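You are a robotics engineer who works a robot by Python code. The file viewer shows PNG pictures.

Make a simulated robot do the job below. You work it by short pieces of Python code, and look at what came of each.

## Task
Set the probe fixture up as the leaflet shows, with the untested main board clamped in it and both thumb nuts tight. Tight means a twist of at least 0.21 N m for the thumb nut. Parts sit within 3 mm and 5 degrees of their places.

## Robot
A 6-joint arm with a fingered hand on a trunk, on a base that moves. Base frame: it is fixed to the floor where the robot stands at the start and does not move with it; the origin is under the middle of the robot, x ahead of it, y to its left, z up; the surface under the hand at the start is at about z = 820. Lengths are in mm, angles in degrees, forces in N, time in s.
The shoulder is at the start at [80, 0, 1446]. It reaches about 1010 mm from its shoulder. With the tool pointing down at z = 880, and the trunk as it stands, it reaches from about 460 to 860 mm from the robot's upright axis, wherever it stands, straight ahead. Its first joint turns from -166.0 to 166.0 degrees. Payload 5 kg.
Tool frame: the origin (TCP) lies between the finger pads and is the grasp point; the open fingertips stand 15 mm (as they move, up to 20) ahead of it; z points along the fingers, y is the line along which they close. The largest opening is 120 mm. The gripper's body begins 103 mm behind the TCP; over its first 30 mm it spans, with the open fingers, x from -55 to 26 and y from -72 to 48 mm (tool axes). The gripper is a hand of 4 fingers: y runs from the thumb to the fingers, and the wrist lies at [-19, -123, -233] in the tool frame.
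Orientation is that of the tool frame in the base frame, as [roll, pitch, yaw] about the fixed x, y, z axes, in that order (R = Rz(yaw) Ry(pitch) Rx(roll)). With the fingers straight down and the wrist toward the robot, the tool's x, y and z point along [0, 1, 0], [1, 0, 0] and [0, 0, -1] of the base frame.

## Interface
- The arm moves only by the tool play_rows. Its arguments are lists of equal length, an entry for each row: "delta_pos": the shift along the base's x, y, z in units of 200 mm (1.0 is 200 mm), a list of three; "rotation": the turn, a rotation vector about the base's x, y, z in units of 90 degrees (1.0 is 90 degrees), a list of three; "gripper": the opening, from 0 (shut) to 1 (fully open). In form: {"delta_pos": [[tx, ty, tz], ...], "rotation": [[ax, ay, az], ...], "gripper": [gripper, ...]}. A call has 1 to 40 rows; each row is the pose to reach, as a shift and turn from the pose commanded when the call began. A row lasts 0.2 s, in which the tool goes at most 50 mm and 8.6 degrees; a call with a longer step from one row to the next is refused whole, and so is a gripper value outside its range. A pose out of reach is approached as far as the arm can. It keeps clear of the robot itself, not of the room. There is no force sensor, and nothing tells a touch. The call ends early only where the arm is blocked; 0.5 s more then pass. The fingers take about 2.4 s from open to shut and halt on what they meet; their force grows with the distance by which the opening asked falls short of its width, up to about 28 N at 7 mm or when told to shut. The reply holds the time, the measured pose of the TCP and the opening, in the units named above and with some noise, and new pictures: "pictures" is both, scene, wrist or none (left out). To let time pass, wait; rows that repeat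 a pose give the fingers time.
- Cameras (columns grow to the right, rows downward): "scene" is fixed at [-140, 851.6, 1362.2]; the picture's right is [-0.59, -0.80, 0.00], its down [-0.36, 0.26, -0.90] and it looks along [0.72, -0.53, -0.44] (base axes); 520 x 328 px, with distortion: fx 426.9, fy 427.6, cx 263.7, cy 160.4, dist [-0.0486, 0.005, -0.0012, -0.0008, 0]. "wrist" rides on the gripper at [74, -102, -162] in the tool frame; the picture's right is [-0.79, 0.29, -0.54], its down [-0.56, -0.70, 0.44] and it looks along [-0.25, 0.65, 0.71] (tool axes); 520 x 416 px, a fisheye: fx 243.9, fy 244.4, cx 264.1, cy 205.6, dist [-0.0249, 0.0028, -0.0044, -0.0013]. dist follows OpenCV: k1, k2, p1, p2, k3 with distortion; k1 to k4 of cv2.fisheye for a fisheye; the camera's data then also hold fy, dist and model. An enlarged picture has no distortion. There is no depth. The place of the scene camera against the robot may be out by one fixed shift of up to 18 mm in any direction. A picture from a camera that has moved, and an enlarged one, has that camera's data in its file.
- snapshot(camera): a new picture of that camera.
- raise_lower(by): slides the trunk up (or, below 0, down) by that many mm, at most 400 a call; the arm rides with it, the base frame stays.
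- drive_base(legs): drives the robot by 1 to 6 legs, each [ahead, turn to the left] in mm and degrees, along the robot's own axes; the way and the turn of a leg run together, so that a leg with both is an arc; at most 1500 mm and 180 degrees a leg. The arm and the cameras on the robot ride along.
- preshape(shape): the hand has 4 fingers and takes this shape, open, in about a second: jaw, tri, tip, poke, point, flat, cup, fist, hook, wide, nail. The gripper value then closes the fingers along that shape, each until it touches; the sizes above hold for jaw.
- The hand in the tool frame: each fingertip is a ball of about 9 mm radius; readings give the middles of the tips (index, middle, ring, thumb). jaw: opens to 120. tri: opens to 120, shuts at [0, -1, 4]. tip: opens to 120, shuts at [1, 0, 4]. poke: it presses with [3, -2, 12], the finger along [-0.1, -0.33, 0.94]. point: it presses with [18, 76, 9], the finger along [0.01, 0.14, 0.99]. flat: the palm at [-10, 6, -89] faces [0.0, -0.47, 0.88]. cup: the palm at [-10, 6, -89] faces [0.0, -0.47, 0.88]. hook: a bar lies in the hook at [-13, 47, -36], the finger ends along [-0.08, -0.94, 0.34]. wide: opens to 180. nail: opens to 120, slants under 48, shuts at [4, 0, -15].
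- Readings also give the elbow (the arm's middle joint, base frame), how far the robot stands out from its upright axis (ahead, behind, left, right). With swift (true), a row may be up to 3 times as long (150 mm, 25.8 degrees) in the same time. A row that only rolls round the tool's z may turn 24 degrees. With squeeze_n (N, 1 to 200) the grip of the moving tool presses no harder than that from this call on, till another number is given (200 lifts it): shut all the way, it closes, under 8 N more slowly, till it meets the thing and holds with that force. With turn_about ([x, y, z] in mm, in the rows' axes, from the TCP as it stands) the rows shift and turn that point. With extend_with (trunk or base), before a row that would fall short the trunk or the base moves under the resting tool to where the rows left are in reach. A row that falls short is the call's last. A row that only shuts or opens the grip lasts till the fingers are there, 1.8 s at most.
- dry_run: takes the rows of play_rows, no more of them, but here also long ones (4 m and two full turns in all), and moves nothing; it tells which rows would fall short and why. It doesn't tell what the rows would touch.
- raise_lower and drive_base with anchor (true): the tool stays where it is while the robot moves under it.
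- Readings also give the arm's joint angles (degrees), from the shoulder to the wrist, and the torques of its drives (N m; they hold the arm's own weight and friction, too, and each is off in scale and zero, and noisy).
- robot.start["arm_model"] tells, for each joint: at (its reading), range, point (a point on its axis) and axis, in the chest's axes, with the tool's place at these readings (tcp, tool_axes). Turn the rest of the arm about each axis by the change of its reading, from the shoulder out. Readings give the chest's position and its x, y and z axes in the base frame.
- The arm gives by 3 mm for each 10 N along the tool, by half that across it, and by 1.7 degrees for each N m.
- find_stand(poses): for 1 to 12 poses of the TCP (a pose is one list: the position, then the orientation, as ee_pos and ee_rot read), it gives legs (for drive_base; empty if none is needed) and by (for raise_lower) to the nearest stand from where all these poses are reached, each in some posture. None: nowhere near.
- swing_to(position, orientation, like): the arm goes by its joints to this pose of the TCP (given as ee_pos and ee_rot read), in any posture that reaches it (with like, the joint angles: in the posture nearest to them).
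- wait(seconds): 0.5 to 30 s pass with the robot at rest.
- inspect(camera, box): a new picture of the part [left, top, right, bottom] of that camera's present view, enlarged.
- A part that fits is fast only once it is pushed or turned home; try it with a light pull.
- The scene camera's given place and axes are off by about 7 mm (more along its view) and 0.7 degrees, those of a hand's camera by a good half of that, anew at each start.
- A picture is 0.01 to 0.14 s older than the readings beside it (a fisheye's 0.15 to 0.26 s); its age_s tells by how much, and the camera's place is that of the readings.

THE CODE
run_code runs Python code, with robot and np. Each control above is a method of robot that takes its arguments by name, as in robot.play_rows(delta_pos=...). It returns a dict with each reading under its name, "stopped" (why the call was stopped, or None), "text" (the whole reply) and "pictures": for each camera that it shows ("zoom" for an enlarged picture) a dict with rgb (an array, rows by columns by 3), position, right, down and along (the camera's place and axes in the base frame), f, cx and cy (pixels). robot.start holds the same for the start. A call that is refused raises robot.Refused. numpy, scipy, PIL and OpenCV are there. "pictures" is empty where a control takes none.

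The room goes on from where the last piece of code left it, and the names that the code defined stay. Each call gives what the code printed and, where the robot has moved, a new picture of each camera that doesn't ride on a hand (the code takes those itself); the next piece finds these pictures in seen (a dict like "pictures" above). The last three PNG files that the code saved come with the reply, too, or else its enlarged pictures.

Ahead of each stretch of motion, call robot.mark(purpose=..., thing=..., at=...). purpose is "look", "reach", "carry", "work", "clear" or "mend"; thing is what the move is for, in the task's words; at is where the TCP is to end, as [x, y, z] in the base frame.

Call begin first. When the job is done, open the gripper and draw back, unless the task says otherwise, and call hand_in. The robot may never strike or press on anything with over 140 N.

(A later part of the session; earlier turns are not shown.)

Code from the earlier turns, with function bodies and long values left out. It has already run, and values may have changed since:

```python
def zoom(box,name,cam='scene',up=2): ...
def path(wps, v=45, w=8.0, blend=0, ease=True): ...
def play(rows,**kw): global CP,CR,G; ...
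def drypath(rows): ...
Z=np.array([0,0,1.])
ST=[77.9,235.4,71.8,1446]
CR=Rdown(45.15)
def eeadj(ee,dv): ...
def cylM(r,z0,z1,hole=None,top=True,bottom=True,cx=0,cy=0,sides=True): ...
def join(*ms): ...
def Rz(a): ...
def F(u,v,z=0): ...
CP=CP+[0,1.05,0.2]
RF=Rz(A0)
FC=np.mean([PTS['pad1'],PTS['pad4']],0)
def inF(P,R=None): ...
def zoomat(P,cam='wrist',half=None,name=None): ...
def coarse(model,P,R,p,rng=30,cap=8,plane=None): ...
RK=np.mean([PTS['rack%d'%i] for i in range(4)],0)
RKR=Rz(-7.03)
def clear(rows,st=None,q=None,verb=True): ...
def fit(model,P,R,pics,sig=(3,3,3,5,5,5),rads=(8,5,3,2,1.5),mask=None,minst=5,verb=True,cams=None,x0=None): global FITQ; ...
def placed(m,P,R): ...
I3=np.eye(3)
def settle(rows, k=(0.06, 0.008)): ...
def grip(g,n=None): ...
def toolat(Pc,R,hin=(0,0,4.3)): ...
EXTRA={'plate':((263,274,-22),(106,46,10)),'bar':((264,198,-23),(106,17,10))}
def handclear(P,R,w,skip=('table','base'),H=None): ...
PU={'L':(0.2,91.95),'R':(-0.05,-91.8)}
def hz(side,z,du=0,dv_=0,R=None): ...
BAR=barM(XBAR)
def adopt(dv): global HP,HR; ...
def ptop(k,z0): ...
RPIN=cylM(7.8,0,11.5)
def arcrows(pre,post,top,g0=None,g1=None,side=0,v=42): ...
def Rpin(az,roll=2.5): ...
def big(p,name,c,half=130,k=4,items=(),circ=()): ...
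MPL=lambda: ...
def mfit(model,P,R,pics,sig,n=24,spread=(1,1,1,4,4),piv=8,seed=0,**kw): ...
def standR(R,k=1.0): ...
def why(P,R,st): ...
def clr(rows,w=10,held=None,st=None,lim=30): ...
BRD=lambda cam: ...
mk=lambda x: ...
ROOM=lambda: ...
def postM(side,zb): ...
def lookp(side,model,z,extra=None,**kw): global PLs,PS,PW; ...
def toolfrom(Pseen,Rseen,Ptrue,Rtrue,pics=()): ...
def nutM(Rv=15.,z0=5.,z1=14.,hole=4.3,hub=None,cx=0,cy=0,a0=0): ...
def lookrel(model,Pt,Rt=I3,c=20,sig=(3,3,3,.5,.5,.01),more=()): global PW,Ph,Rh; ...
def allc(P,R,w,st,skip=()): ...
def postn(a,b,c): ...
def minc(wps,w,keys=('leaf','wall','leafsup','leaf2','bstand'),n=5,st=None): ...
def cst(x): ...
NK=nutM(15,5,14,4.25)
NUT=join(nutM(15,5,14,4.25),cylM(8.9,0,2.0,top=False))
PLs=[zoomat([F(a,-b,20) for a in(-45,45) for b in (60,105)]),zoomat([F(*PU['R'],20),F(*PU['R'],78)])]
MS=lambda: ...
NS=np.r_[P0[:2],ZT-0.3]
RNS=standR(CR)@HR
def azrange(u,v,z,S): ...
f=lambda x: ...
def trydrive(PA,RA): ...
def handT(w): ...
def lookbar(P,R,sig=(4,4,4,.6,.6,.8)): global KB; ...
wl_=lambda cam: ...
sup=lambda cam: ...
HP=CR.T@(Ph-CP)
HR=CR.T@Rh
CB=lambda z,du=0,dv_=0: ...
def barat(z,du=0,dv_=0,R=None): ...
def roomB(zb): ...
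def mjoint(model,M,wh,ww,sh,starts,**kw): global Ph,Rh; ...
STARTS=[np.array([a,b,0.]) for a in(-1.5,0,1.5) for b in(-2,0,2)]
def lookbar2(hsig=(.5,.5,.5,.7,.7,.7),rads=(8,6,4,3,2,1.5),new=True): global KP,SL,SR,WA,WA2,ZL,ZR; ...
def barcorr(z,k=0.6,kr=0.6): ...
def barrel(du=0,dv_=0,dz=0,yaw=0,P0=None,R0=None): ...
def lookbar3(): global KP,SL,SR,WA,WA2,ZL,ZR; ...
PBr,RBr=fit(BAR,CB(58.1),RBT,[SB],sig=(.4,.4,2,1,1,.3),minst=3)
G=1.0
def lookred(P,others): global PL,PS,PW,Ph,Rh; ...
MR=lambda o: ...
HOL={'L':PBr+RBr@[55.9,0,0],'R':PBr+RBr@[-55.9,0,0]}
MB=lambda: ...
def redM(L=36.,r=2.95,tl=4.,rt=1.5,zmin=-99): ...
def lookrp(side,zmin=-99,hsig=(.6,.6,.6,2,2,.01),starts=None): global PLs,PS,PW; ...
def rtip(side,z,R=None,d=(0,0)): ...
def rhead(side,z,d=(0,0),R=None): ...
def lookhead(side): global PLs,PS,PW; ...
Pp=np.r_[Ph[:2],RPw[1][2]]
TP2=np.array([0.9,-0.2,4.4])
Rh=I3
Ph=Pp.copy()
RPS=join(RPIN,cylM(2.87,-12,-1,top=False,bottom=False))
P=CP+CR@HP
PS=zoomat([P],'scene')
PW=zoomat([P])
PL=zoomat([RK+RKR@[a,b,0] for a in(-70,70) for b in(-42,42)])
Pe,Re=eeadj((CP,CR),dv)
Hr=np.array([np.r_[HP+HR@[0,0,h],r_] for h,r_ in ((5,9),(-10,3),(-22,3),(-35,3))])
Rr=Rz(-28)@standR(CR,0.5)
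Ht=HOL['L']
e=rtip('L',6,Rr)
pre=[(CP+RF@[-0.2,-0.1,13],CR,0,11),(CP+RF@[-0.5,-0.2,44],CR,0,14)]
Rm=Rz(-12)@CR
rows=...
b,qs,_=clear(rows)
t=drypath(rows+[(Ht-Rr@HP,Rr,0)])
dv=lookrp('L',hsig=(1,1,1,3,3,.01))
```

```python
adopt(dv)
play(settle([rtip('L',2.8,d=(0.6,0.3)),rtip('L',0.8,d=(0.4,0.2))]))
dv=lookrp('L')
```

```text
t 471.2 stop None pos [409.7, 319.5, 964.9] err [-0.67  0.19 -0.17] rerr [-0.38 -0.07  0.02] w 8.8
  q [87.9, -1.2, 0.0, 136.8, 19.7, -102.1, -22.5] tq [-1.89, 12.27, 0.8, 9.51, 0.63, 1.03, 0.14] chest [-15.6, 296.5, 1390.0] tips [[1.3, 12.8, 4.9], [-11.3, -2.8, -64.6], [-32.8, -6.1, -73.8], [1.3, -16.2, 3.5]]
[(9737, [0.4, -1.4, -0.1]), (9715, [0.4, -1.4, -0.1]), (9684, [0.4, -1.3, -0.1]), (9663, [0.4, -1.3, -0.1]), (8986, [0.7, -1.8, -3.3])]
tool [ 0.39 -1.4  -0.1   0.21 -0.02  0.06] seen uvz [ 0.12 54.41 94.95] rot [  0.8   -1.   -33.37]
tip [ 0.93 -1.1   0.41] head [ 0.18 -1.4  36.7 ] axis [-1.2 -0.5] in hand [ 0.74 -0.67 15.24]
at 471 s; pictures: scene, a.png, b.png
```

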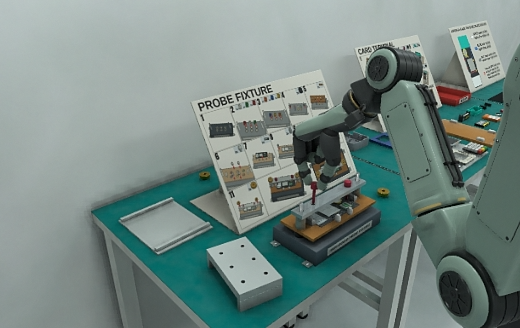

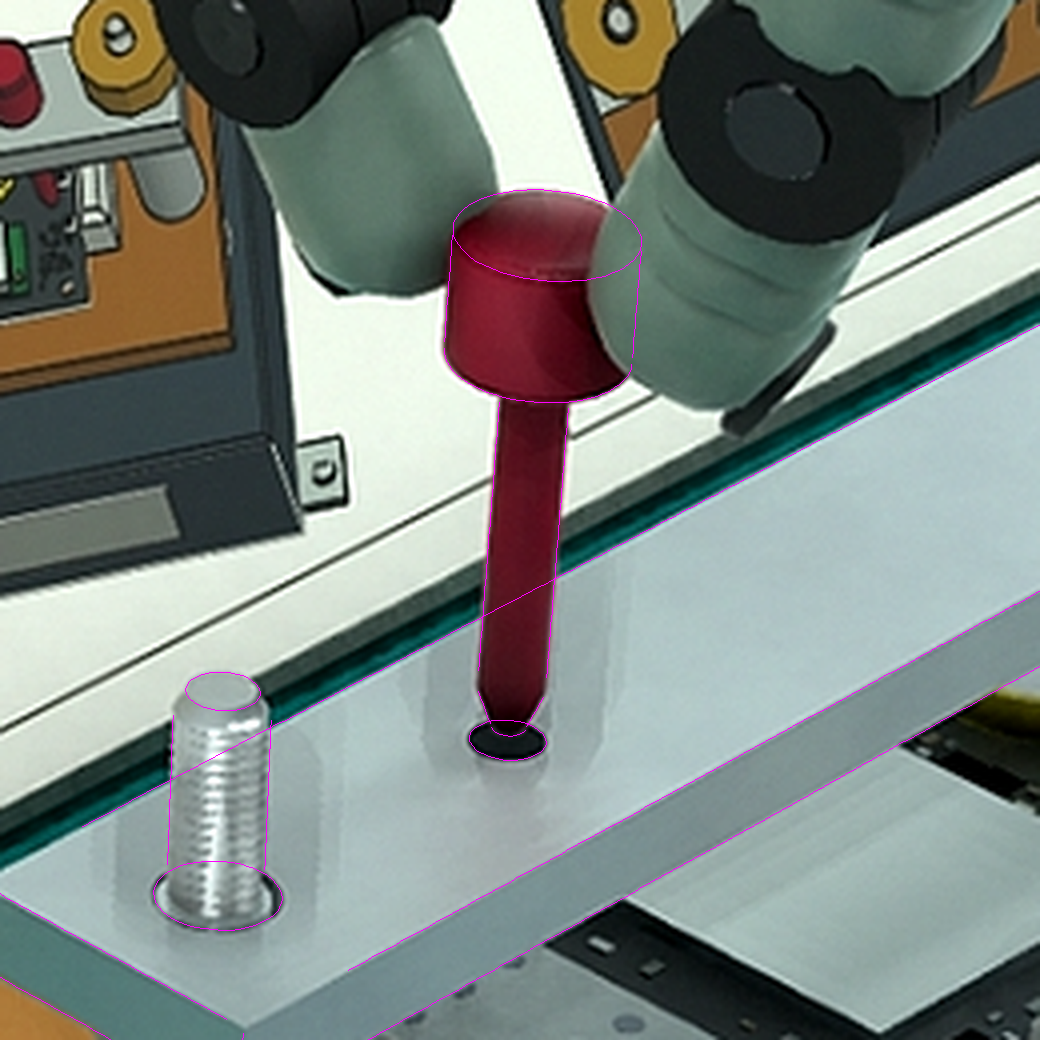

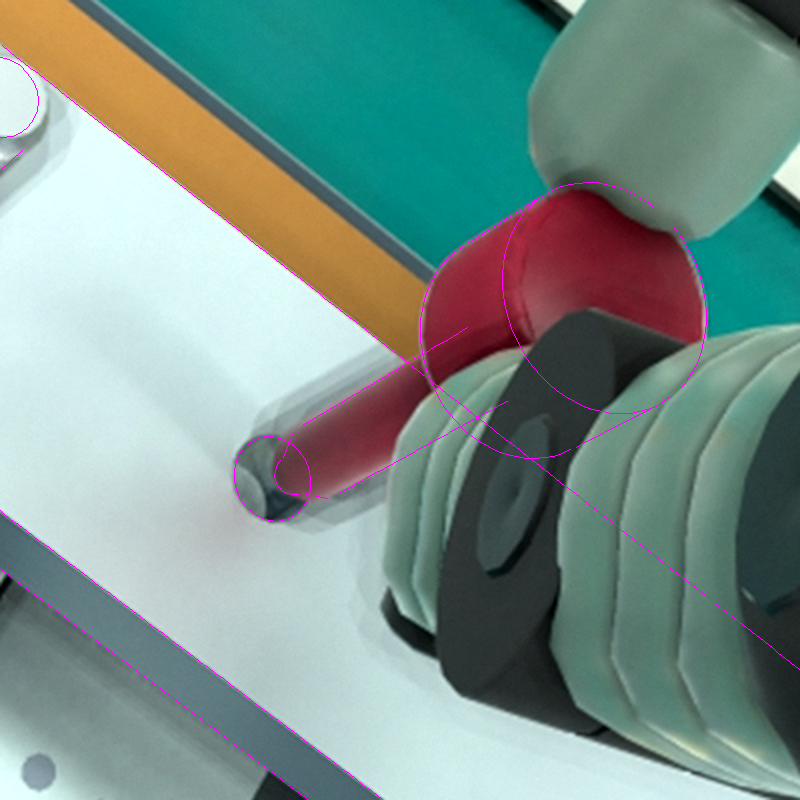

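```python
adopt(dv)
rows=settle([rtip('L',0.3,d=(0.45,-0.55)),rtip('L',-1,d=(0.3,-0.35)),rtip('L',-3.5,d=(0.3,-0.3)),rtip('L',-7,d=(0.3,-0.2))]);play(rows)
dv=lookrp('L',zmin=-28)
```

```text
t 472.5 stop None pos [408.8, 319.6, 958.3] err [-1.25  0.86  0.74] rerr [-0.59 -0.05 -0.04] w 9.1
  q [87.7, -2.1, 0.0, 136.3, 19.5, -100.7, -22.9] tq [-1.51, 12.34, 0.93, 9.52, 0.7, 1.1, 0.14] chest [-15.6, 296.5, 1390.0] tips [[1.3, 12.8, 4.9], [-11.3, -2.8, -64.6], [-32.8, -6.1, -73.8], [-0.8, -16.9, 4.0]]
[(9413, [-0.6, 0.9, 0.9]), (9201, [-0.4, 0.6, 0.8]), (8756, [0.1, 0.4, -2.5]), (8599, [0.1, 0.3, -2.5]), (8463, [0.1, 0.2, -2.4])]
tool [-0.55  0.92  0.87 -0.24  0.05 -0.07] seen uvz [-0.99 55.63 88.29] rot [  0.62  -0.69 -33.44]
tip [-0.4   0.06 -6.25] head [-0.93 -0.19 30.04] axis [-0.8 -0.4] in hand [ 0.14 -0.75 15.35]
at 473 s; pictures: scene, a.png, b.png
```

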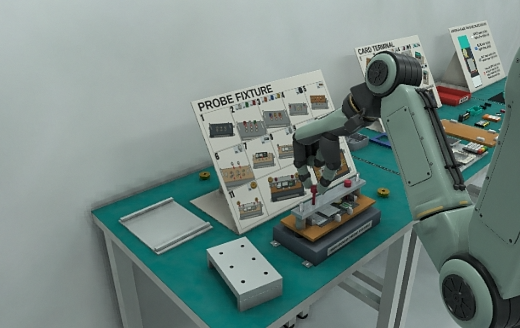

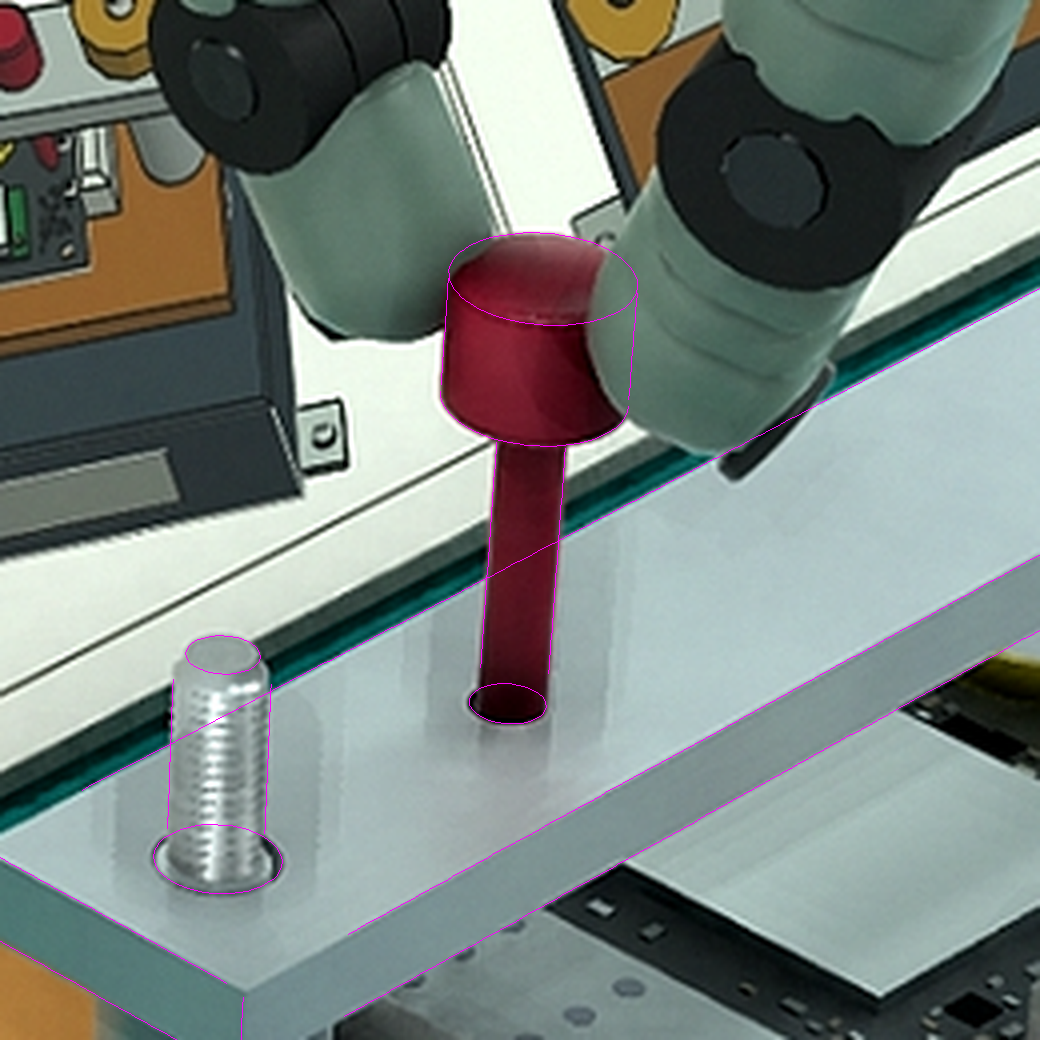

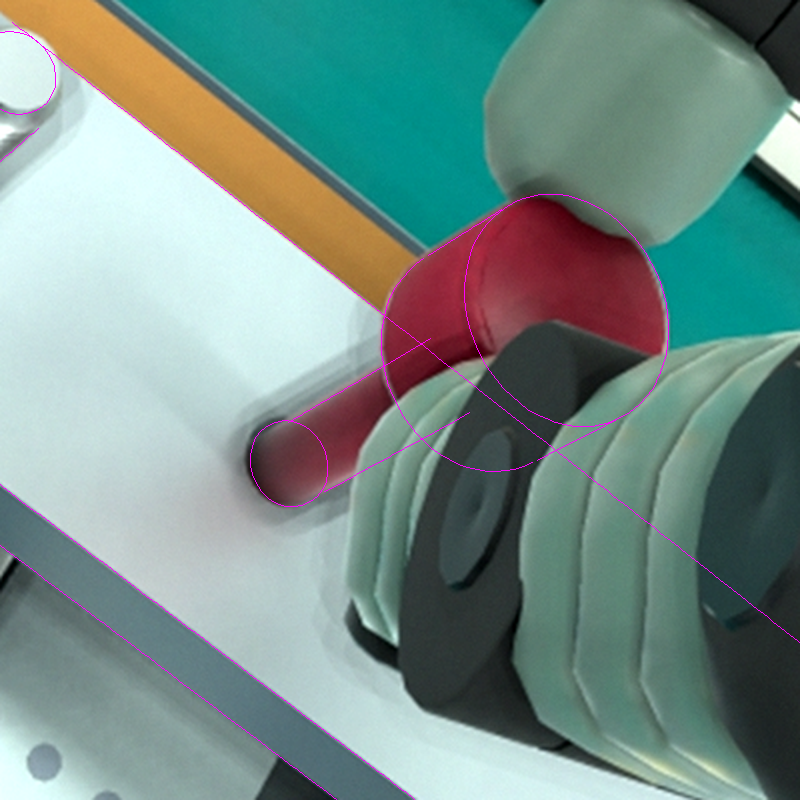

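```python
adopt(dv)
rows=settle([rhead('L',z,d) for z,d in ((26,(-0.6,-0.1)),(20,(-0.3,0)),(13,(-0.2,0)),(7,(-0.2,0)),(3.2,(-0.2,0)))]);play(rows)
dv=lookhead('L')
```

```text
t 474.0 stop None pos [408.1, 320.3, 932.0] err [-2.1   0.38  0.41] rerr [-0.35 -0.09  0.03] w 9.1
  q [87.6, -4.7, 0.0, 133.5, 19.2, -95.6, -24.6] tq [-2.04, 10.54, 0.7, 10.21, 0.62, 0.97, 0.13] chest [-15.6, 296.5, 1390.0] tips [[1.3, 12.8, 4.9], [-11.3, -2.8, -64.6], [-32.8, -6.1, -73.8], [-0.8, -16.9, 4.0]]
[(6218, [0.1, -0.2, 0.2]), (6218, [0.1, -0.2, 0.2]), (6172, [0.2, -1.3, 0.1]), (5640, [0.0, 0.4, 0.2]), (5588, [0.0, 0.5, 0.2])]
tool [ 0.09 -0.24  0.17  0.02 -0.09  0.04] seen uvz [-0.06 55.5  60.82] rot [  0.68  -0.88 -33.4 ]
head [ 0.01 -0.31  2.58]
at 474 s; pictures: scene, a.png, b.png
```

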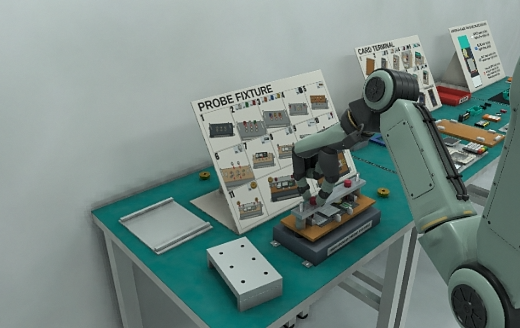

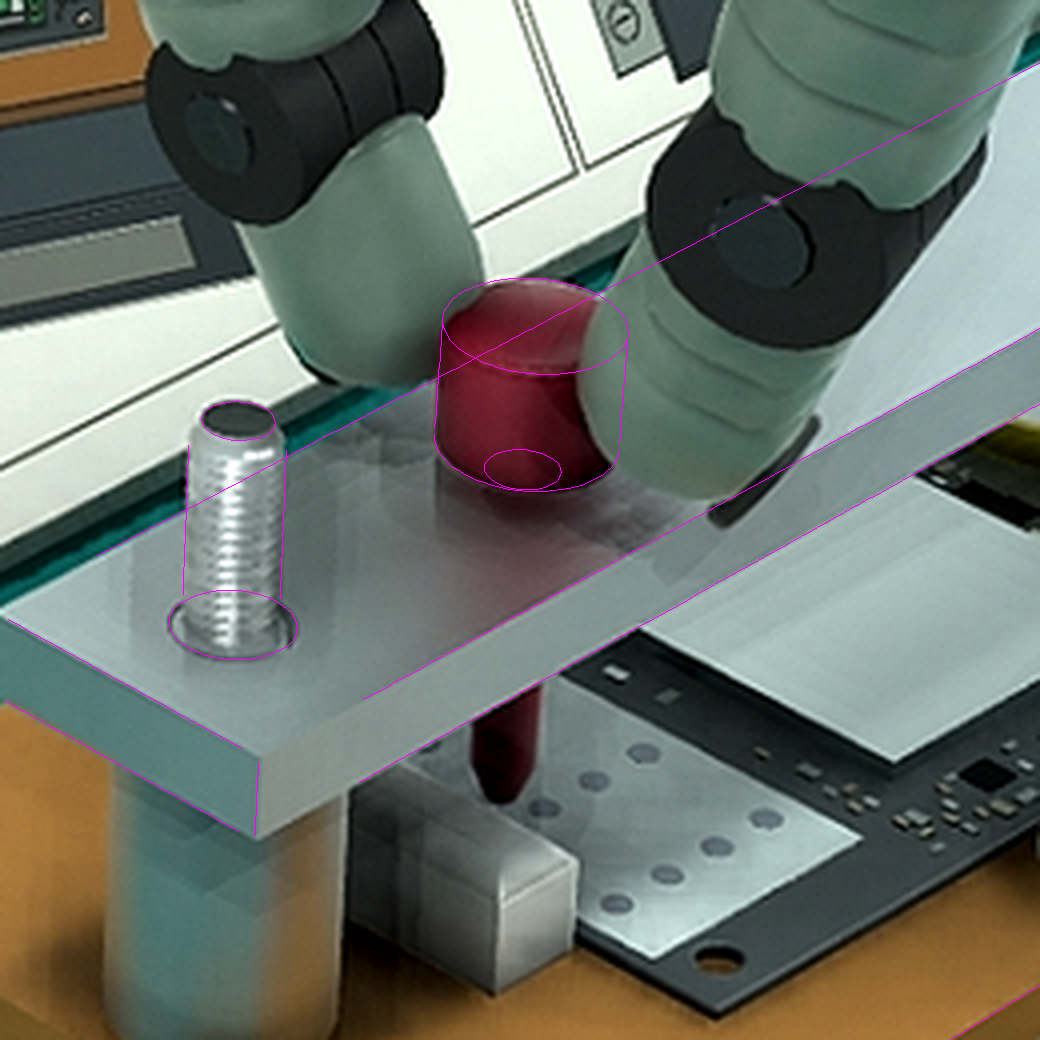

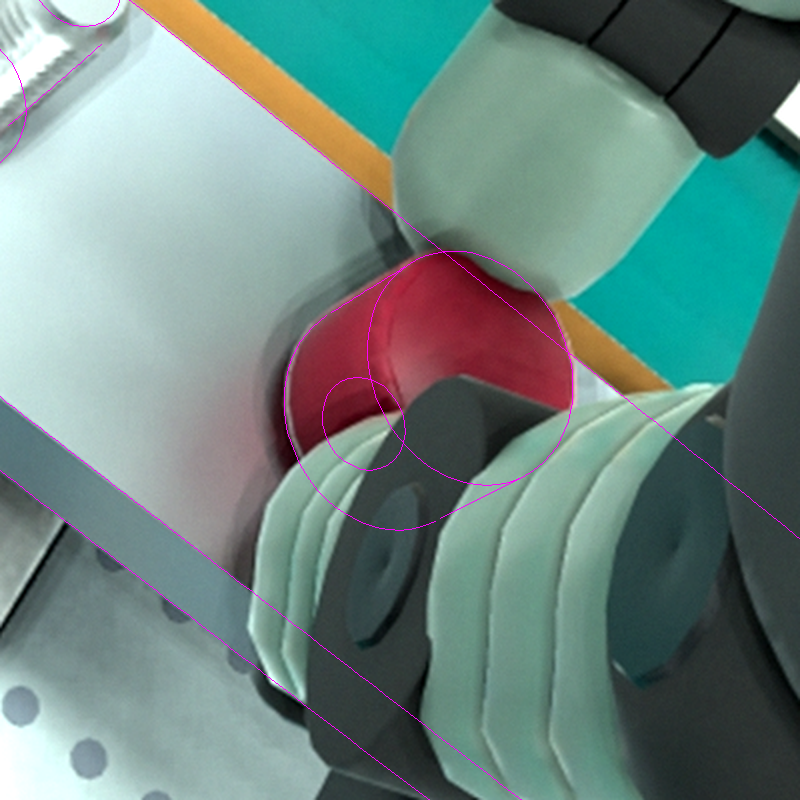

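```python
adopt(dv)
play([(CP-2*Z,CR,0),(CP-3.0*Z,CR,0)])
robot.mark(purpose='clear',thing='second red push pin',at=[float(x) for x in CP+40*Z]);grip(32/120)
Ht=HOL['L'];PS=zoomat([Ht-8*Z],'scene');Ph,Rh=fit(RPIN,Ht,I3,[PS],sig=(.2,.2,2,1,1,.01),minst=3);print(RF.T@(Ph-Ht));big(PS,'a.png',Ht-8*Z,130,4,[(RPIN,Ph,Rh)])
EXTRA['redL']=((0,55.8,64),(7,7,6))
ZLf=zoom([235,150,300,215],'b.png',up=2)
```

```text
t 474.7 stop None pos [409.3, 320.8, 929.2] err [-0.99  1.12  0.44] rerr [-0.38 -0.01 -0.01] w 9.1
  q [87.6, -4.8, 0.0, 133.1, 19.2, -95.2, -24.8] tq [-1.66, 11.44, 0.92, 9.93, 0.7, 1.08, 0.12] chest [-15.7, 296.5, 1390.0] tips [[1.3, 12.8, 4.9], [-11.3, -2.8, -64.6], [-32.8, -6.1, -73.8], [-0.8, -16.9, 4.0]]
t 476.4 stop None pos [409.3, 320.7, 929.2] err [-0.99  1.02  0.44] rerr [-0.38 -0.01 -0.01] w 31.3
  q [87.6, -4.8, 0.0, 133.1, 19.2, -95.2, -24.8] tq [-1.77, 11.18, 0.86, 10.04, 0.7, 0.99, 0.15] chest [-15.6, 296.5, 1390.0] tips [[-0.6, 25.4, 4.9], [-11.3, -5.1, -57.3], [-33.3, -8.6, -66.6], [-1.0, -27.0, 4.3]]
fit d [-0.06 -0.06  0.16  0.18  0.01 -0.  ] sd [0.17 0.16 0.19 0.81 0.76 0.01] n [111] inl 0.97
[-0.06 -0.05  0.16]
at 476 s; pictures: scene, a.png, b.png
```

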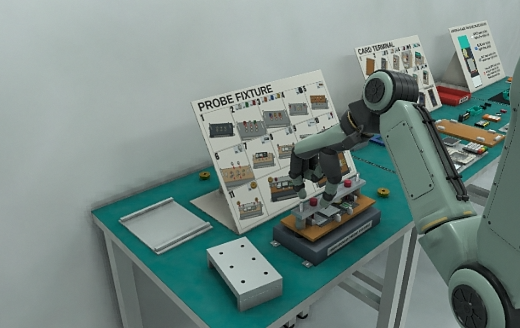

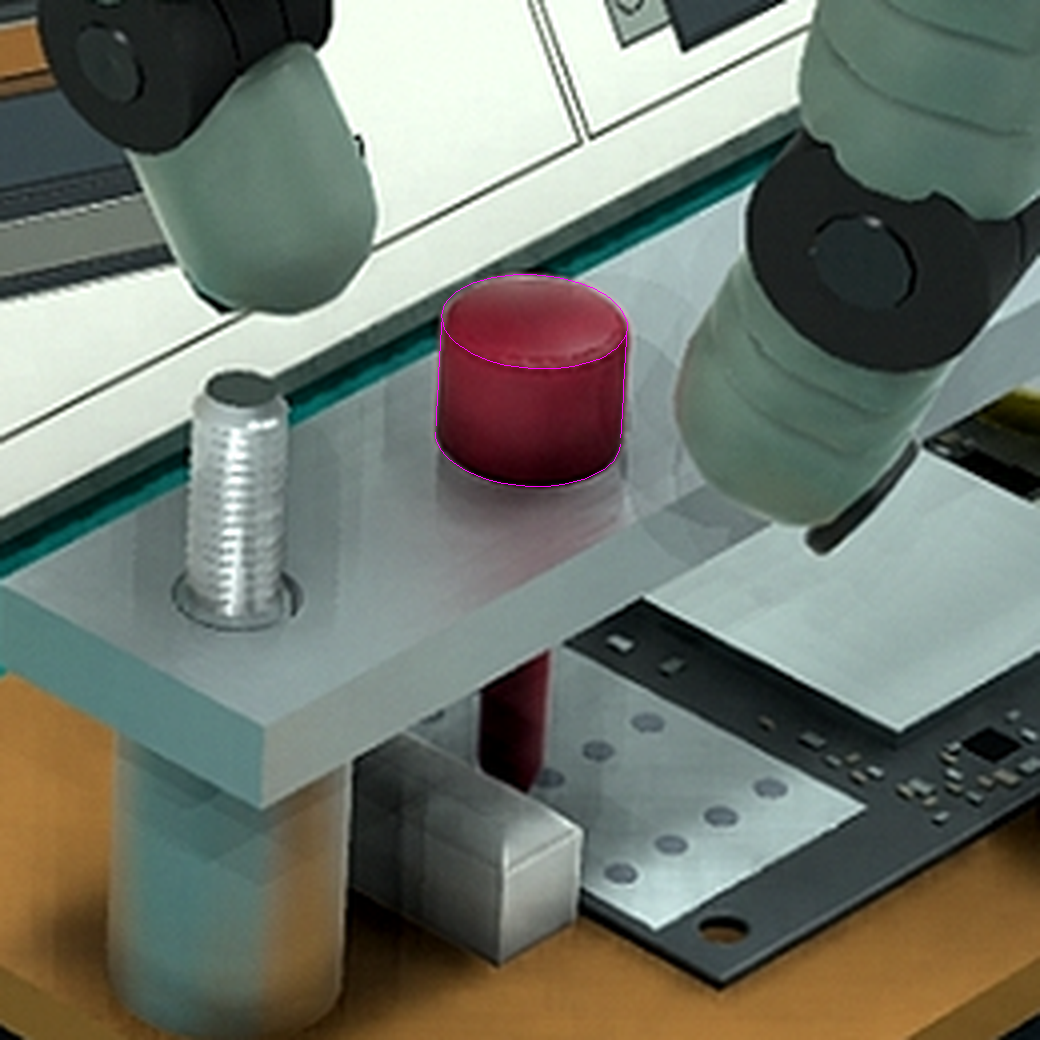

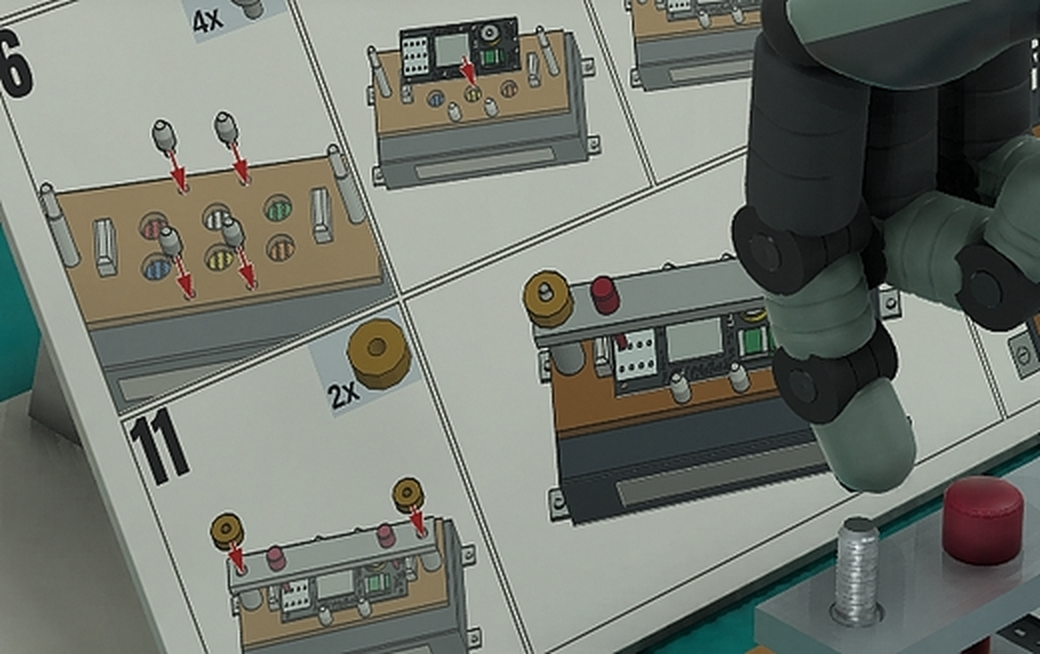

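```python
Rn=Rpin(20.3,2.0);Pgn=toolat(NS+11.3*Z,Rn,TP2);gw=46/120
rows=arcrows([(CP+25*Z,CR,G,20)],[(Pgn+45*Z,Rn,gw,35),(Pgn+5*Z,Rn,gw,16)],FC[2]+122,g1=gw,side=25)
clr(rows,w=32);b,qs,_=clear(rows);t=drypath(rows+[(Pgn,Rn,G)]);print(len(rows),t,qs[:,0].max(),[tuple((RF.T@(r_[0]-FC)).round().astype(int).tolist()) for r_ in rows])
for az in (35,20,0,-30,-60,-90,-100): R=Rpin(az,2);print(az,why(toolat(F(0,-91.8,90),R,TP2),R,ST),'|',why(toolat(F(0,-91.8,70),R,TP2),R,ST))
```

```text
{'postL': (28.6, 0, 0), 'postR': (23.9, 5, 15), 'table': (5.3, 14, 15), 'slvL': (29.1, 0, 0), 'nut2': (5.4, 13, 15), 'barF': (8.8, 0, 15), 'redL': (7.9, 0, 15)}
clear {'postL': (28.6, 0, 0), 'postR': (27.4, 5, 15), 'table': (5.3, 14, 15), 'nut2': (5.4, 13, 15), 'barF': (13.1, 0, 15), 'redL': (9.6, 0, 15)} ikerr 0.0001 qend [120.  20.   0.  85.  38. -94. -71.] J6 min -107.0
15 every row is in reach 119.69250175711902 [(1, 55, 84), (4, 49, 105), (14, 15, 120), (19, -26, 125), (21, -67, 124), (21, -107, 117), (20, -147, 106), (17, -182, 86), (11, -210, 58), (5, -221, 27), (4, -222, 10), (4, -222, -5), (4, -222, -12), (4, -222, -13), (4, -222, -13)]
35 table 115@0 q[ 111   15  111   43 -114  -61] | table 112@0 q[ 111   14  109   42 -111  -63]
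20 table 106@0 q[ 110   11  117   38 -107  -50] | table 103@0 q[ 110    9  115   37 -104  -52]
0 table 97@0 q[107   6 124  27 -99 -33] | table 95@0 q[107   4 122  27 -96 -35]
-30 table 92@0 q[ 98   1 130   3 -92  -4] | table 90@0 q[ 98  -1 128   3 -88  -4]
-60 table 92@0 q[ 86   2 129 -22 -97  27] | table 91@0 q[ 86   0 127 -22 -94  28]
-90 table 101@0 q[  78    8  121  -40 -111   53] | table 98@0 q[  78    7  119  -40 -108   55]
-100 table 106@0 q[  77   11  117  -44 -116   61] | table 103@0 q[  77    9  116  -43 -114   63]
at 476 s; pictures: scene
```

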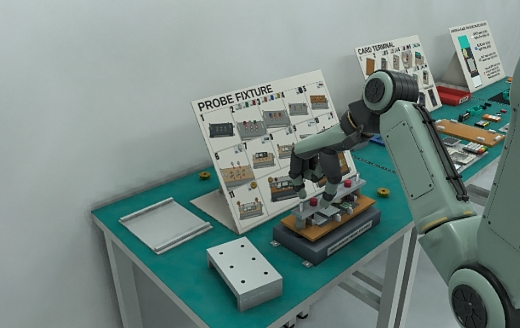

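```python
Rn=Rpin(-9.7,2.0);Pgn=toolat(NS+11.3*Z,Rn,TP2)
rows=arcrows([(CP+25*Z,CR,G,20)],[(Pgn+45*Z,Rn,gw,35),(Pgn+5*Z,Rn,gw,16)],FC[2]+122,g1=gw,side=25)
clr(rows,w=32);b,qs,_=clear(rows);t=drypath(rows+[(Pgn,Rn,G)]);print(len(rows),t,qs[:,0].max());assert 'every row' in t
robot.mark(purpose='reach',thing='first thumb nut',at=[float(x) for x in Pgn])
play(rows)
def looknut(Pt,Rt,scene=True):
    global PW,PS,Ph,Rh
    PW=zoomat([Pt+9*Z]);PS=zoomat([Pt+9*Z],'scene');P0=coarse(NK,Pt,Rt,PW,35)
    Ph,Rh=mfit(NK,P0,Rt,[PW],(3,3,3,.4,.4,3),n=12,spread=(1,1,1,0,0));Ph,Rh=fit(NK,Ph,Rh,[PW],sig=(3,3,3,.4,.4,3),minst=2,rads=(2,1.5));print(inF(Ph,Rh),'knob pt in tool',CR.T@(Ph+11*Rh[:,2]-CP))
    big(PW,'a.png',Pt+9*Z,200,2,[(NK,Ph,Rh)]);big(PS,'b.png',Pt+9*Z,130,3,[(NK,Ph,Rh)])
looknut(NS,RNS)
```

```text
{'postL': (28.6, 0, 0), 'postR': (23.7, 5, 15), 'table': (5.3, 14, 15), 'slvL': (29.1, 0, 0), 'nut2': (7.4, 14, 15), 'barF': (8.8, 0, 15), 'redL': (7.9, 0, 15)}
clear {'postL': (28.6, 0, 0), 'postR': (23.7, 5, 15), 'table': (5.3, 14, 15), 'nut2': (7.4, 14, 15), 'barF': (13.1, 0, 15), 'redL': (9.6, 0, 15)} ikerr 0.0 qend [117.  11.   0.  98.  27. -80. -42.] J6 min -104.0
15 every row is in reach 116.87639039663672
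t 479.5 stop None pos [441.6, 44.5, 842.5] err [-0.39  0.11  0.6 ] rerr [-0.42 -0.27 -0.04] w 43.3
  q [117.0, 10.3, 0.0, 98.6, 26.7, -79.7, -42.7] tq [-1.4, 18.58, 0.94, 11.06, 1.07, 0.88, 0.14] chest [-15.6, 296.4, 1390.0] tips [[-0.5, 32.1, 5.2], [-10.0, -3.3, -55.3], [-33.3, -8.6, -66.6], [0.1, -32.8, 3.8]]
1154.58 [ 0.16 -1.18 21.03] [ -0.2   1.9 -57.3]
1154.04 [ 0.14 -1.   21.16] [ -0.1   2.  -57.3]
1153.5 [ 0.14 -1.   21.15] [ -0.1   2.  -57.3]
1153.5 [ 0.13 -0.99 21.17] [ -0.1   2.  -57.3]
fit d [ 0.18 -0.01 -0.1   0.09  0.01  0.38] sd [0.22 0.18 0.34 0.3  0.27 0.72] n [203] inl 0.97
uvz [   3.78 -221.52  -34.05] rot [  0.25   0.04 -54.19] knob pt in tool [ 0.12 -0.63 10.15]
at 480 s; pictures: scene, a.png, b.png
```

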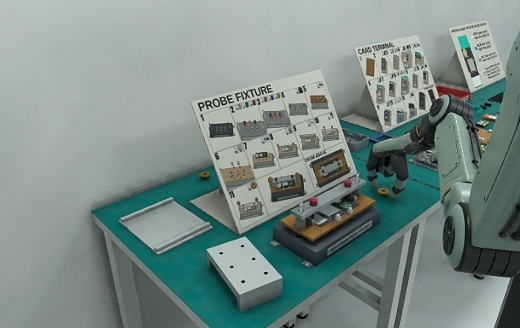

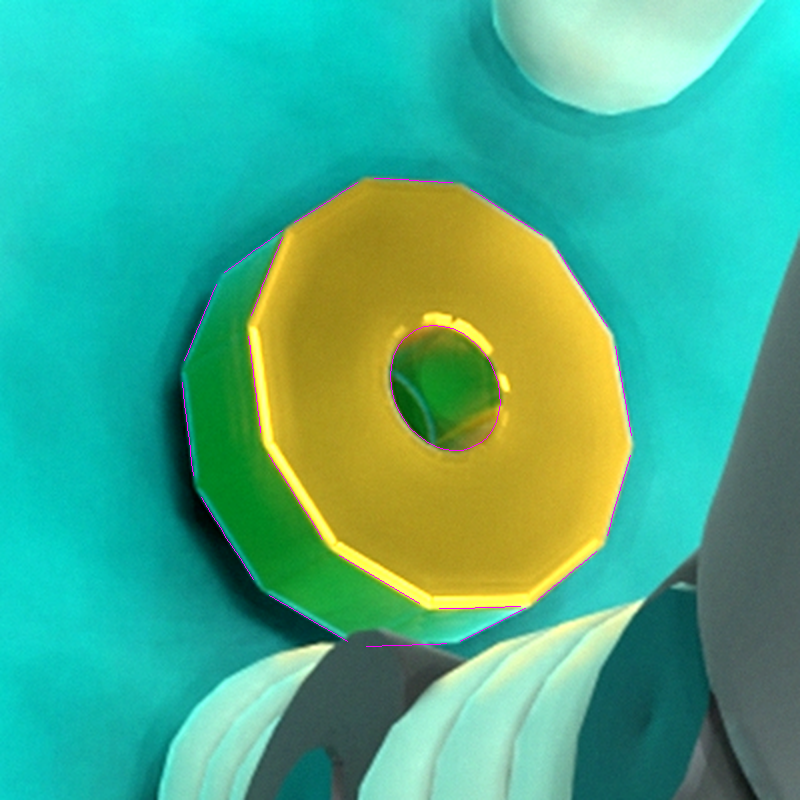

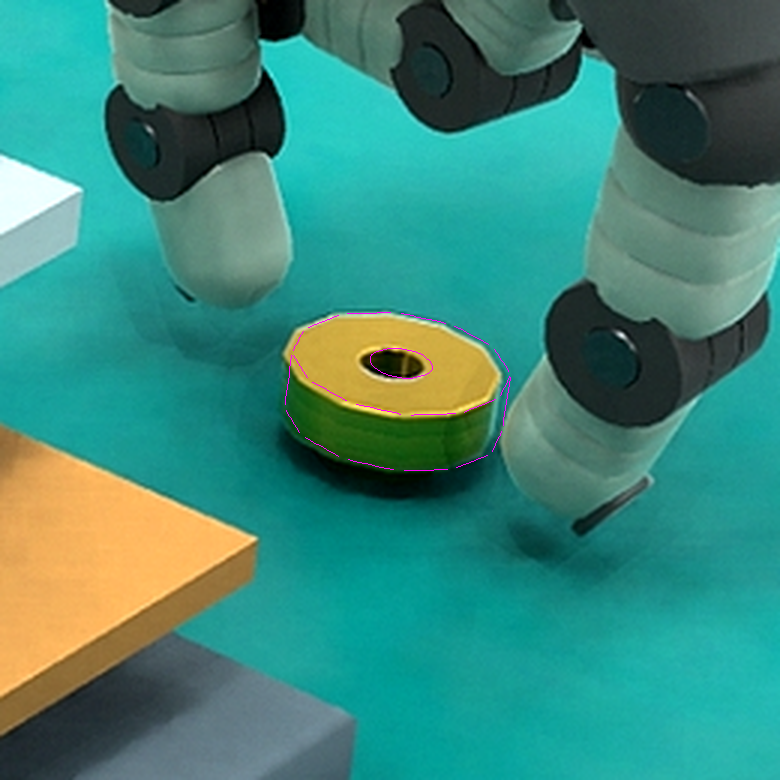

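```python
TU=np.array([0.6,-0.3,4.3]);Pg=toolat(Ph+11.3*Z,CR,TU)
play([(Pg+2.5*Z,CR,41/120),(Pg,CR,36/120)]);grip(0,8)
looknut(Ph,Rh)
```

```text
t 480.4 stop None pos [440.6, 44.7, 836.2] err [-1.24  0.73 -0.15] rerr [-0.42 -0.27 -0.04] w 37.5
  q [117.0, 10.2, 0.0, 97.8, 26.7, -79.0, -43.1] tq [-1.88, 18.09, 0.78, 10.56, 0.83, 0.51, 0.14] chest [-15.8, 296.5, 1390.0] tips [[2.0, 26.2, 4.3], [-12.4, -4.3, -56.8], [-33.0, -9.0, -65.3], [0.1, -27.0, 2.9]]
t 481.9 stop None pos [440.1, 45.2, 836.2] err [-1.74  1.23 -0.15] rerr [-0.41 -0.17 -0.04] w 20.2
  q [117.0, 10.2, 0.0, 97.9, 26.7, -79.1, -43.0] tq [-1.77, 17.36, 0.72, 10.36, 0.86, 0.81, 0.08] chest [-15.9, 296.6, 1390.0] tips [[0.8, 20.0, 4.8], [-11.2, -3.8, -62.1], [-33.0, -7.6, -71.5], [-0.1, -22.4, 3.6]]
822.87 [ 1.01 -0.86 14.98] [ -0.3   2.  -57.3]
777.92 [ 1.   -0.94 14.9 ] [ -0.3   2.  -57.3]
773.9 [ 0.93 -0.94 15.06] [ -0.3   2.  -57.3]
767.41 [ 0.97 -0.82 15.05] [ -0.3   2.  -57.3]
fit d [-0.04  0.02  0.04  0.05  0.04  0.42] sd [0.35 0.23 0.48 0.3  0.33 0.84] n [151] inl 0.97
uvz [   3.63 -221.06  -33.4 ] rot [  0.32   0.16 -50.93] knob pt in tool [ 0.96 -0.5   3.94]
at 482 s; pictures: scene, a.png, b.png
```

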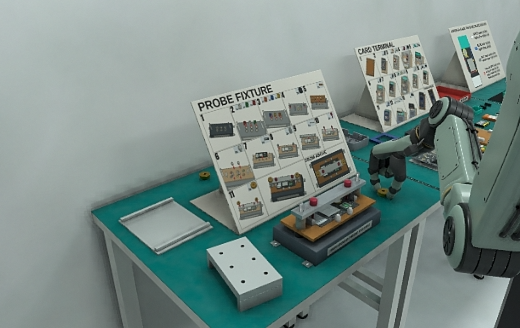

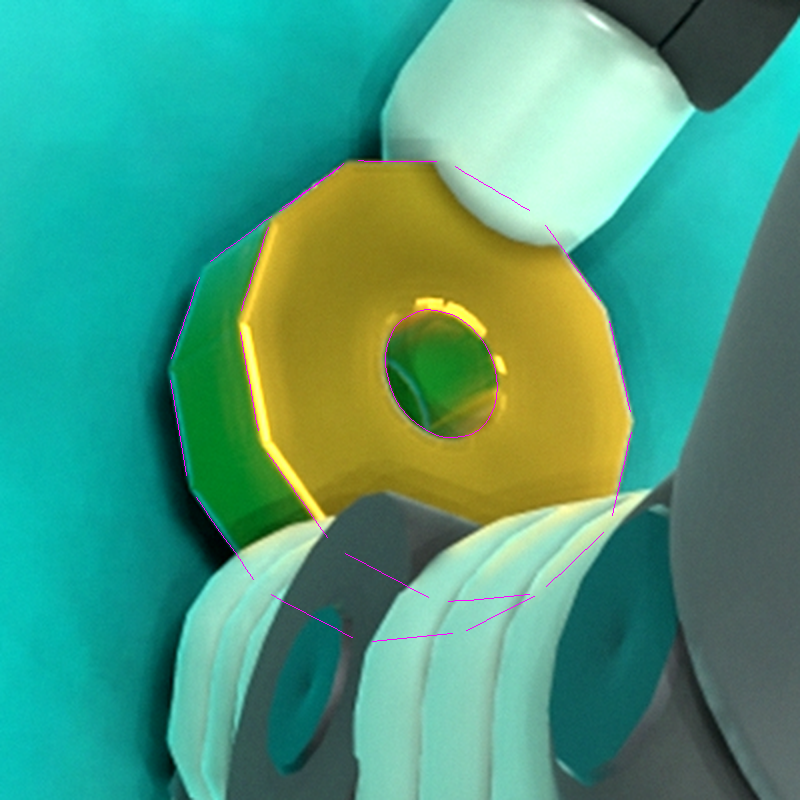

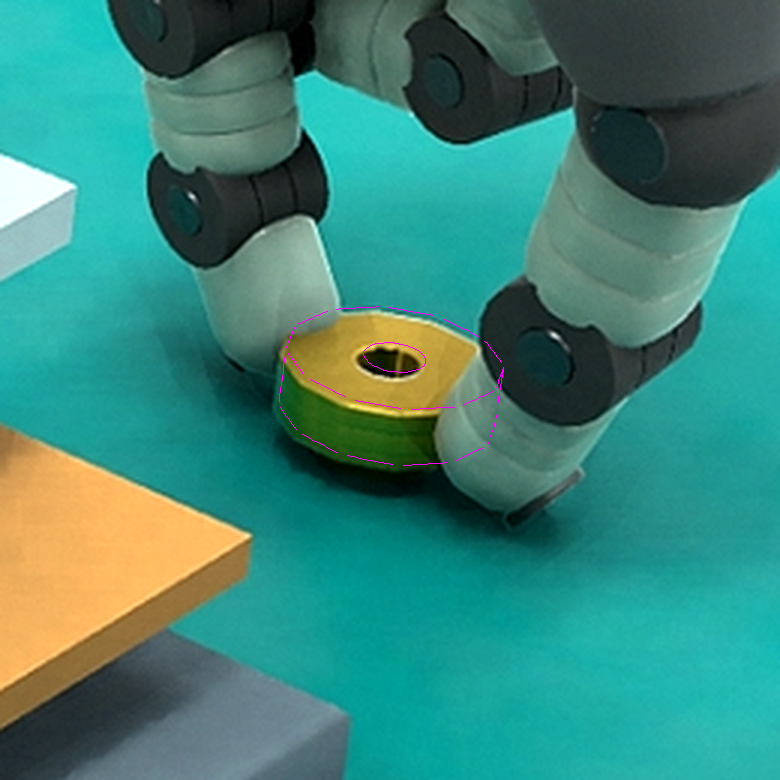

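```python
HP=CR.T@(Ph-CP);HR=CR.T@Rh;EXTRA.pop('nut2');R0=standR(CR,0.5);R1=Rz(35)@R0
Hn=np.array([np.r_[HP+HR@[10*np.cos(a),10*np.sin(a),8],8] for a in np.radians(np.arange(0,360,60))])
rows=settle(path([(CP+8*Z,CR,0,10),(F(4,-200,45)-Rz(5)@R0@HP,Rz(5)@R0,0,38),(F(2,-140,92)-Rz(22)@R0@HP,Rz(22)@R0,0,38),hz('R',94,R=R1)+(28,),hz('R',82.5,R=R1)+(10,)],blend=0.6))
clr(rows,w=28,held=Hn,lim=25);b,qs,_=clear(rows);t=drypath(rows);print(len(rows),t,qs[:,0].max());assert 'every row' in t
robot.mark(purpose='carry',thing='first thumb nut',at=[float(x) for x in hz('R',77,R=R1)[0]])
play(rows)
def roomN(side,zb):
    o='L' if side=='R' else 'R';Ms=[placed(BAR,PBr,RBr),placed(RPIN,HOL['L'],I3),placed(RPIN,HOL['R'],I3),lambda cam:[L for L in MPL()(cam) if (RF.T@(L.mean(0)-FC))[0]<-40 or abs((RF.T@(L.mean(0)-FC))[1])>100]]
    if not NUTON.get(o): Ms.append(placed(ptop(o,60),FC,RF))
    if zb>66: Ms.append(placed(cylM(4,59.5,min(zb-3,76),top=False,bottom=False,cx=PU[side][0],cy=PU[side][1]),FC,RF))
    return join(*Ms)
NUTON={}
def looknp(side,hsig=(.7,.7,.7,2,2,4),starts=None):
    global PS,PW,PLs
    s=1 if side=='L' else -1;P=CP+CR@HP;T=F(*PU[side],77.85);c=P+3*Z;M=roomN(side,(P-FC)[2])
    PS=zoomat([c],'scene');PW=zoomat([c]);PLs=[zoomat([F(-15,s*105,58),F(15,s*105,58),F(0,s*50,70)]),zoomat([F(0,-s*56,70),F(0,-s*92,78)]),zoomat([F(-45,s*105,20),F(-45,s*30,20)])]
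    dv=mjoint(NUT,M,[PW],PLs+[PW],[PS],starts or STARTS,hsig=hsig,rads=(10,8,6,4,3,2,1.5),minst=3);Pe,Re=eeadj((CP,CR),dv)
    print('base',(RF.T@(Ph-T)).round(2),'axis',(RF.T@Rh[:,2]*57.3)[:2].round(1),'in hand',(Re.T@(Ph-Pe)).round(2))
    it=[(NUT,Ph,Rh),(M,np.zeros(3),I3)];big(PS,'a.png',c,130,4,it);big(PW,'b.png',c,200,2,it);return dv
dv=looknp('R')
```

```text
{'postR': (12.2, 9, 15), 'table': (2.7, 0, 15), 'barF': (24.8, 10, 15), 'H:postR': (3.3, 10, 5), 'H:table': (2.4, 0, 5), 'H:barF': (24.3, 10, 5), 'H:redR': (20.1, 10, 2)}
clear {'postR': (5.6, 10, 15), 'table': (5.6, 0, 15), 'barF': (24.8, 10, 15), 'redR': (24.9, 10, 0)} ikerr 0.0 qend [ 111.   13.    0.  116.   40. -110.  -53.] J6 min -110.0
11 every row is in reach 116.9112287656507
t 484.2 stop None pos [425.6, 172.1, 952.7] err [ 0.06 -0.48  0.45] rerr [-0.49 -0.6  -0.34] w 20.0
  q [110.8, 12.2, 0.0, 116.3, 39.7, -109.3, -53.4] tq [-1.4, 17.81, 0.85, 9.46, 1.27, 0.62, 0.15] chest [-15.6, 296.4, 1390.0] tips [[0.8, 20.0, 4.8], [-10.8, -3.2, -68.8], [-33.4, -5.3, -77.5], [-0.1, -22.4, 3.6]]
[(10041, [-0.2, -1.2, 0.6]), (10032, [-0.2, -1.2, 0.6]), (9173, [0.9, -1.0, -1.2]), (9158, [0.9, -1.0, -1.3]), (7047, [0.1, 1.0, -0.5])]
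tool [-0.23 -1.22  0.58 -0.77 -0.59 -0.75] seen uvz [  0.45 -93.26  82.08] rot [ -1.31   0.62 -16.29]
base [ 0.5  -1.46  4.23] axis [0.8 1.2] in hand [ 0.7  -0.31 15.95]
at 484 s; pictures: scene, a.png, b.png
```

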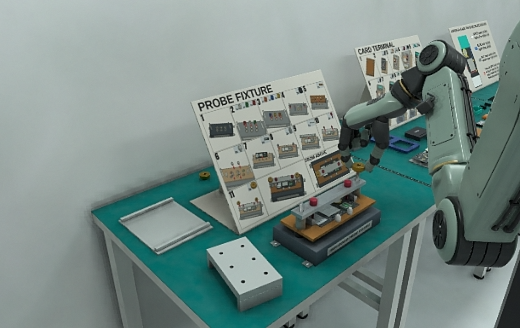

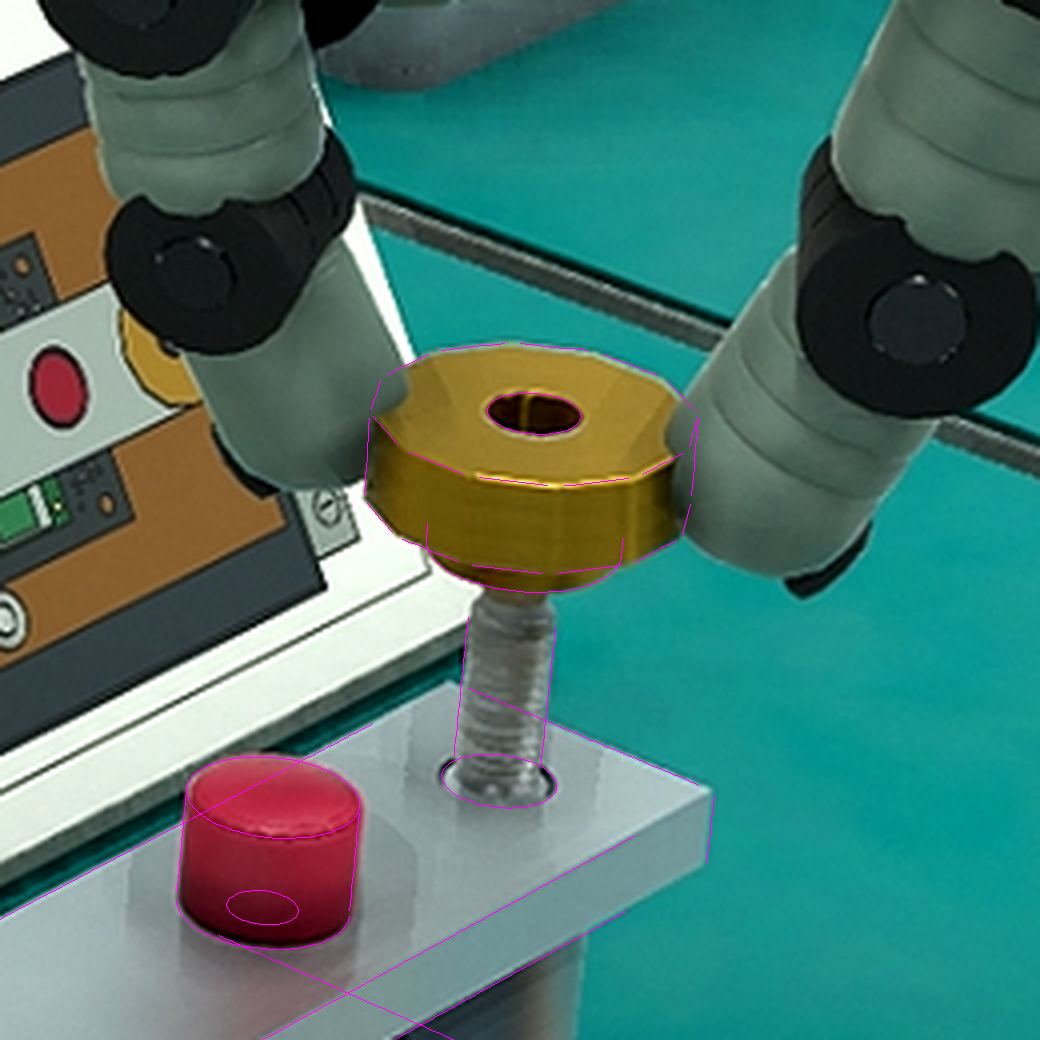

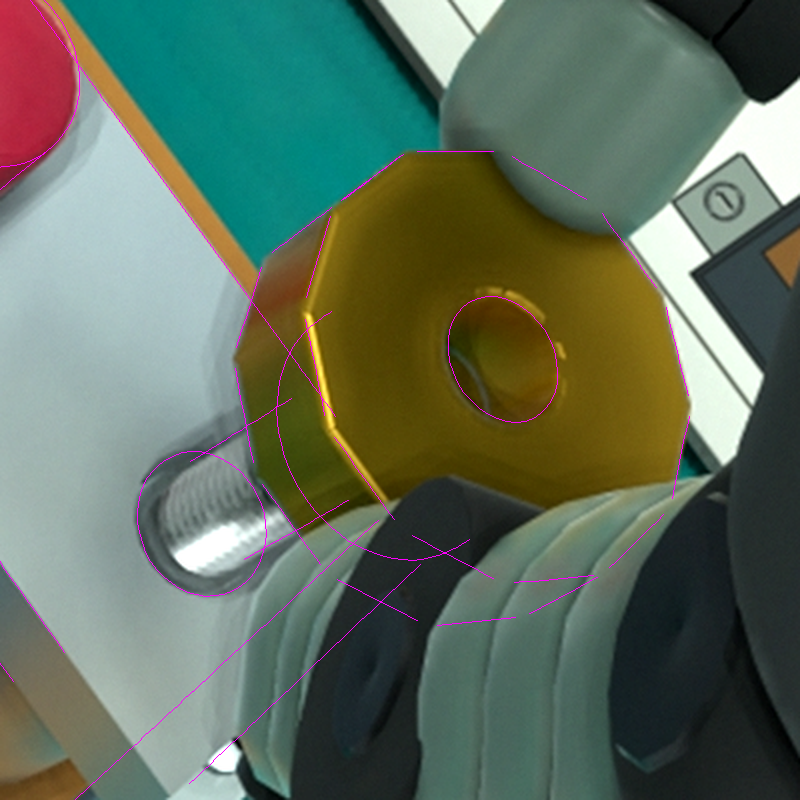

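```python
adopt(dv);R1=standR(CR,0.7)
play(settle([hz('R',80.3,0.25,-0.7,R1),hz('R',78.4,0.15,-0.45,R1)]))
dv=looknp('R')
```

```text
t 485.1 stop None pos [424.8, 174.1, 949.2] err [0.07 2.03 0.05] rerr [ 0.36 -0.02  0.42] w 20.0
  q [111.3, 11.6, 0.0, 115.7, 40.7, -108.4, -53.9] tq [-1.85, 18.23, 0.77, 9.73, 1.18, 0.68, 0.17] chest [-15.4, 296.4, 1390.0] tips [[0.8, 20.0, 4.8], [-10.8, -3.2, -68.8], [-33.4, -5.3, -77.5], [1.5, -22.0, 4.4]]
[(9717, [-0.4, 0.9, -0.9]), (9716, [-0.4, 0.9, -0.9]), (9712, [-0.4, 0.9, -0.9]), (9658, [-0.2, 1.0, -1.3]), (7884, [0.5, -0.8, -2.1])]
tool [-0.43  0.93 -0.9  -0.04 -0.37 -0.04] seen uvz [ -0.   -91.31  77.43] rot [ -0.55   0.37 -16.14]
base [ 0.05  0.49 -0.42] axis [0.4 0.5] in hand [ 0.64 -0.2  16.03]
at 485 s; pictures: scene, a.png, b.png
```

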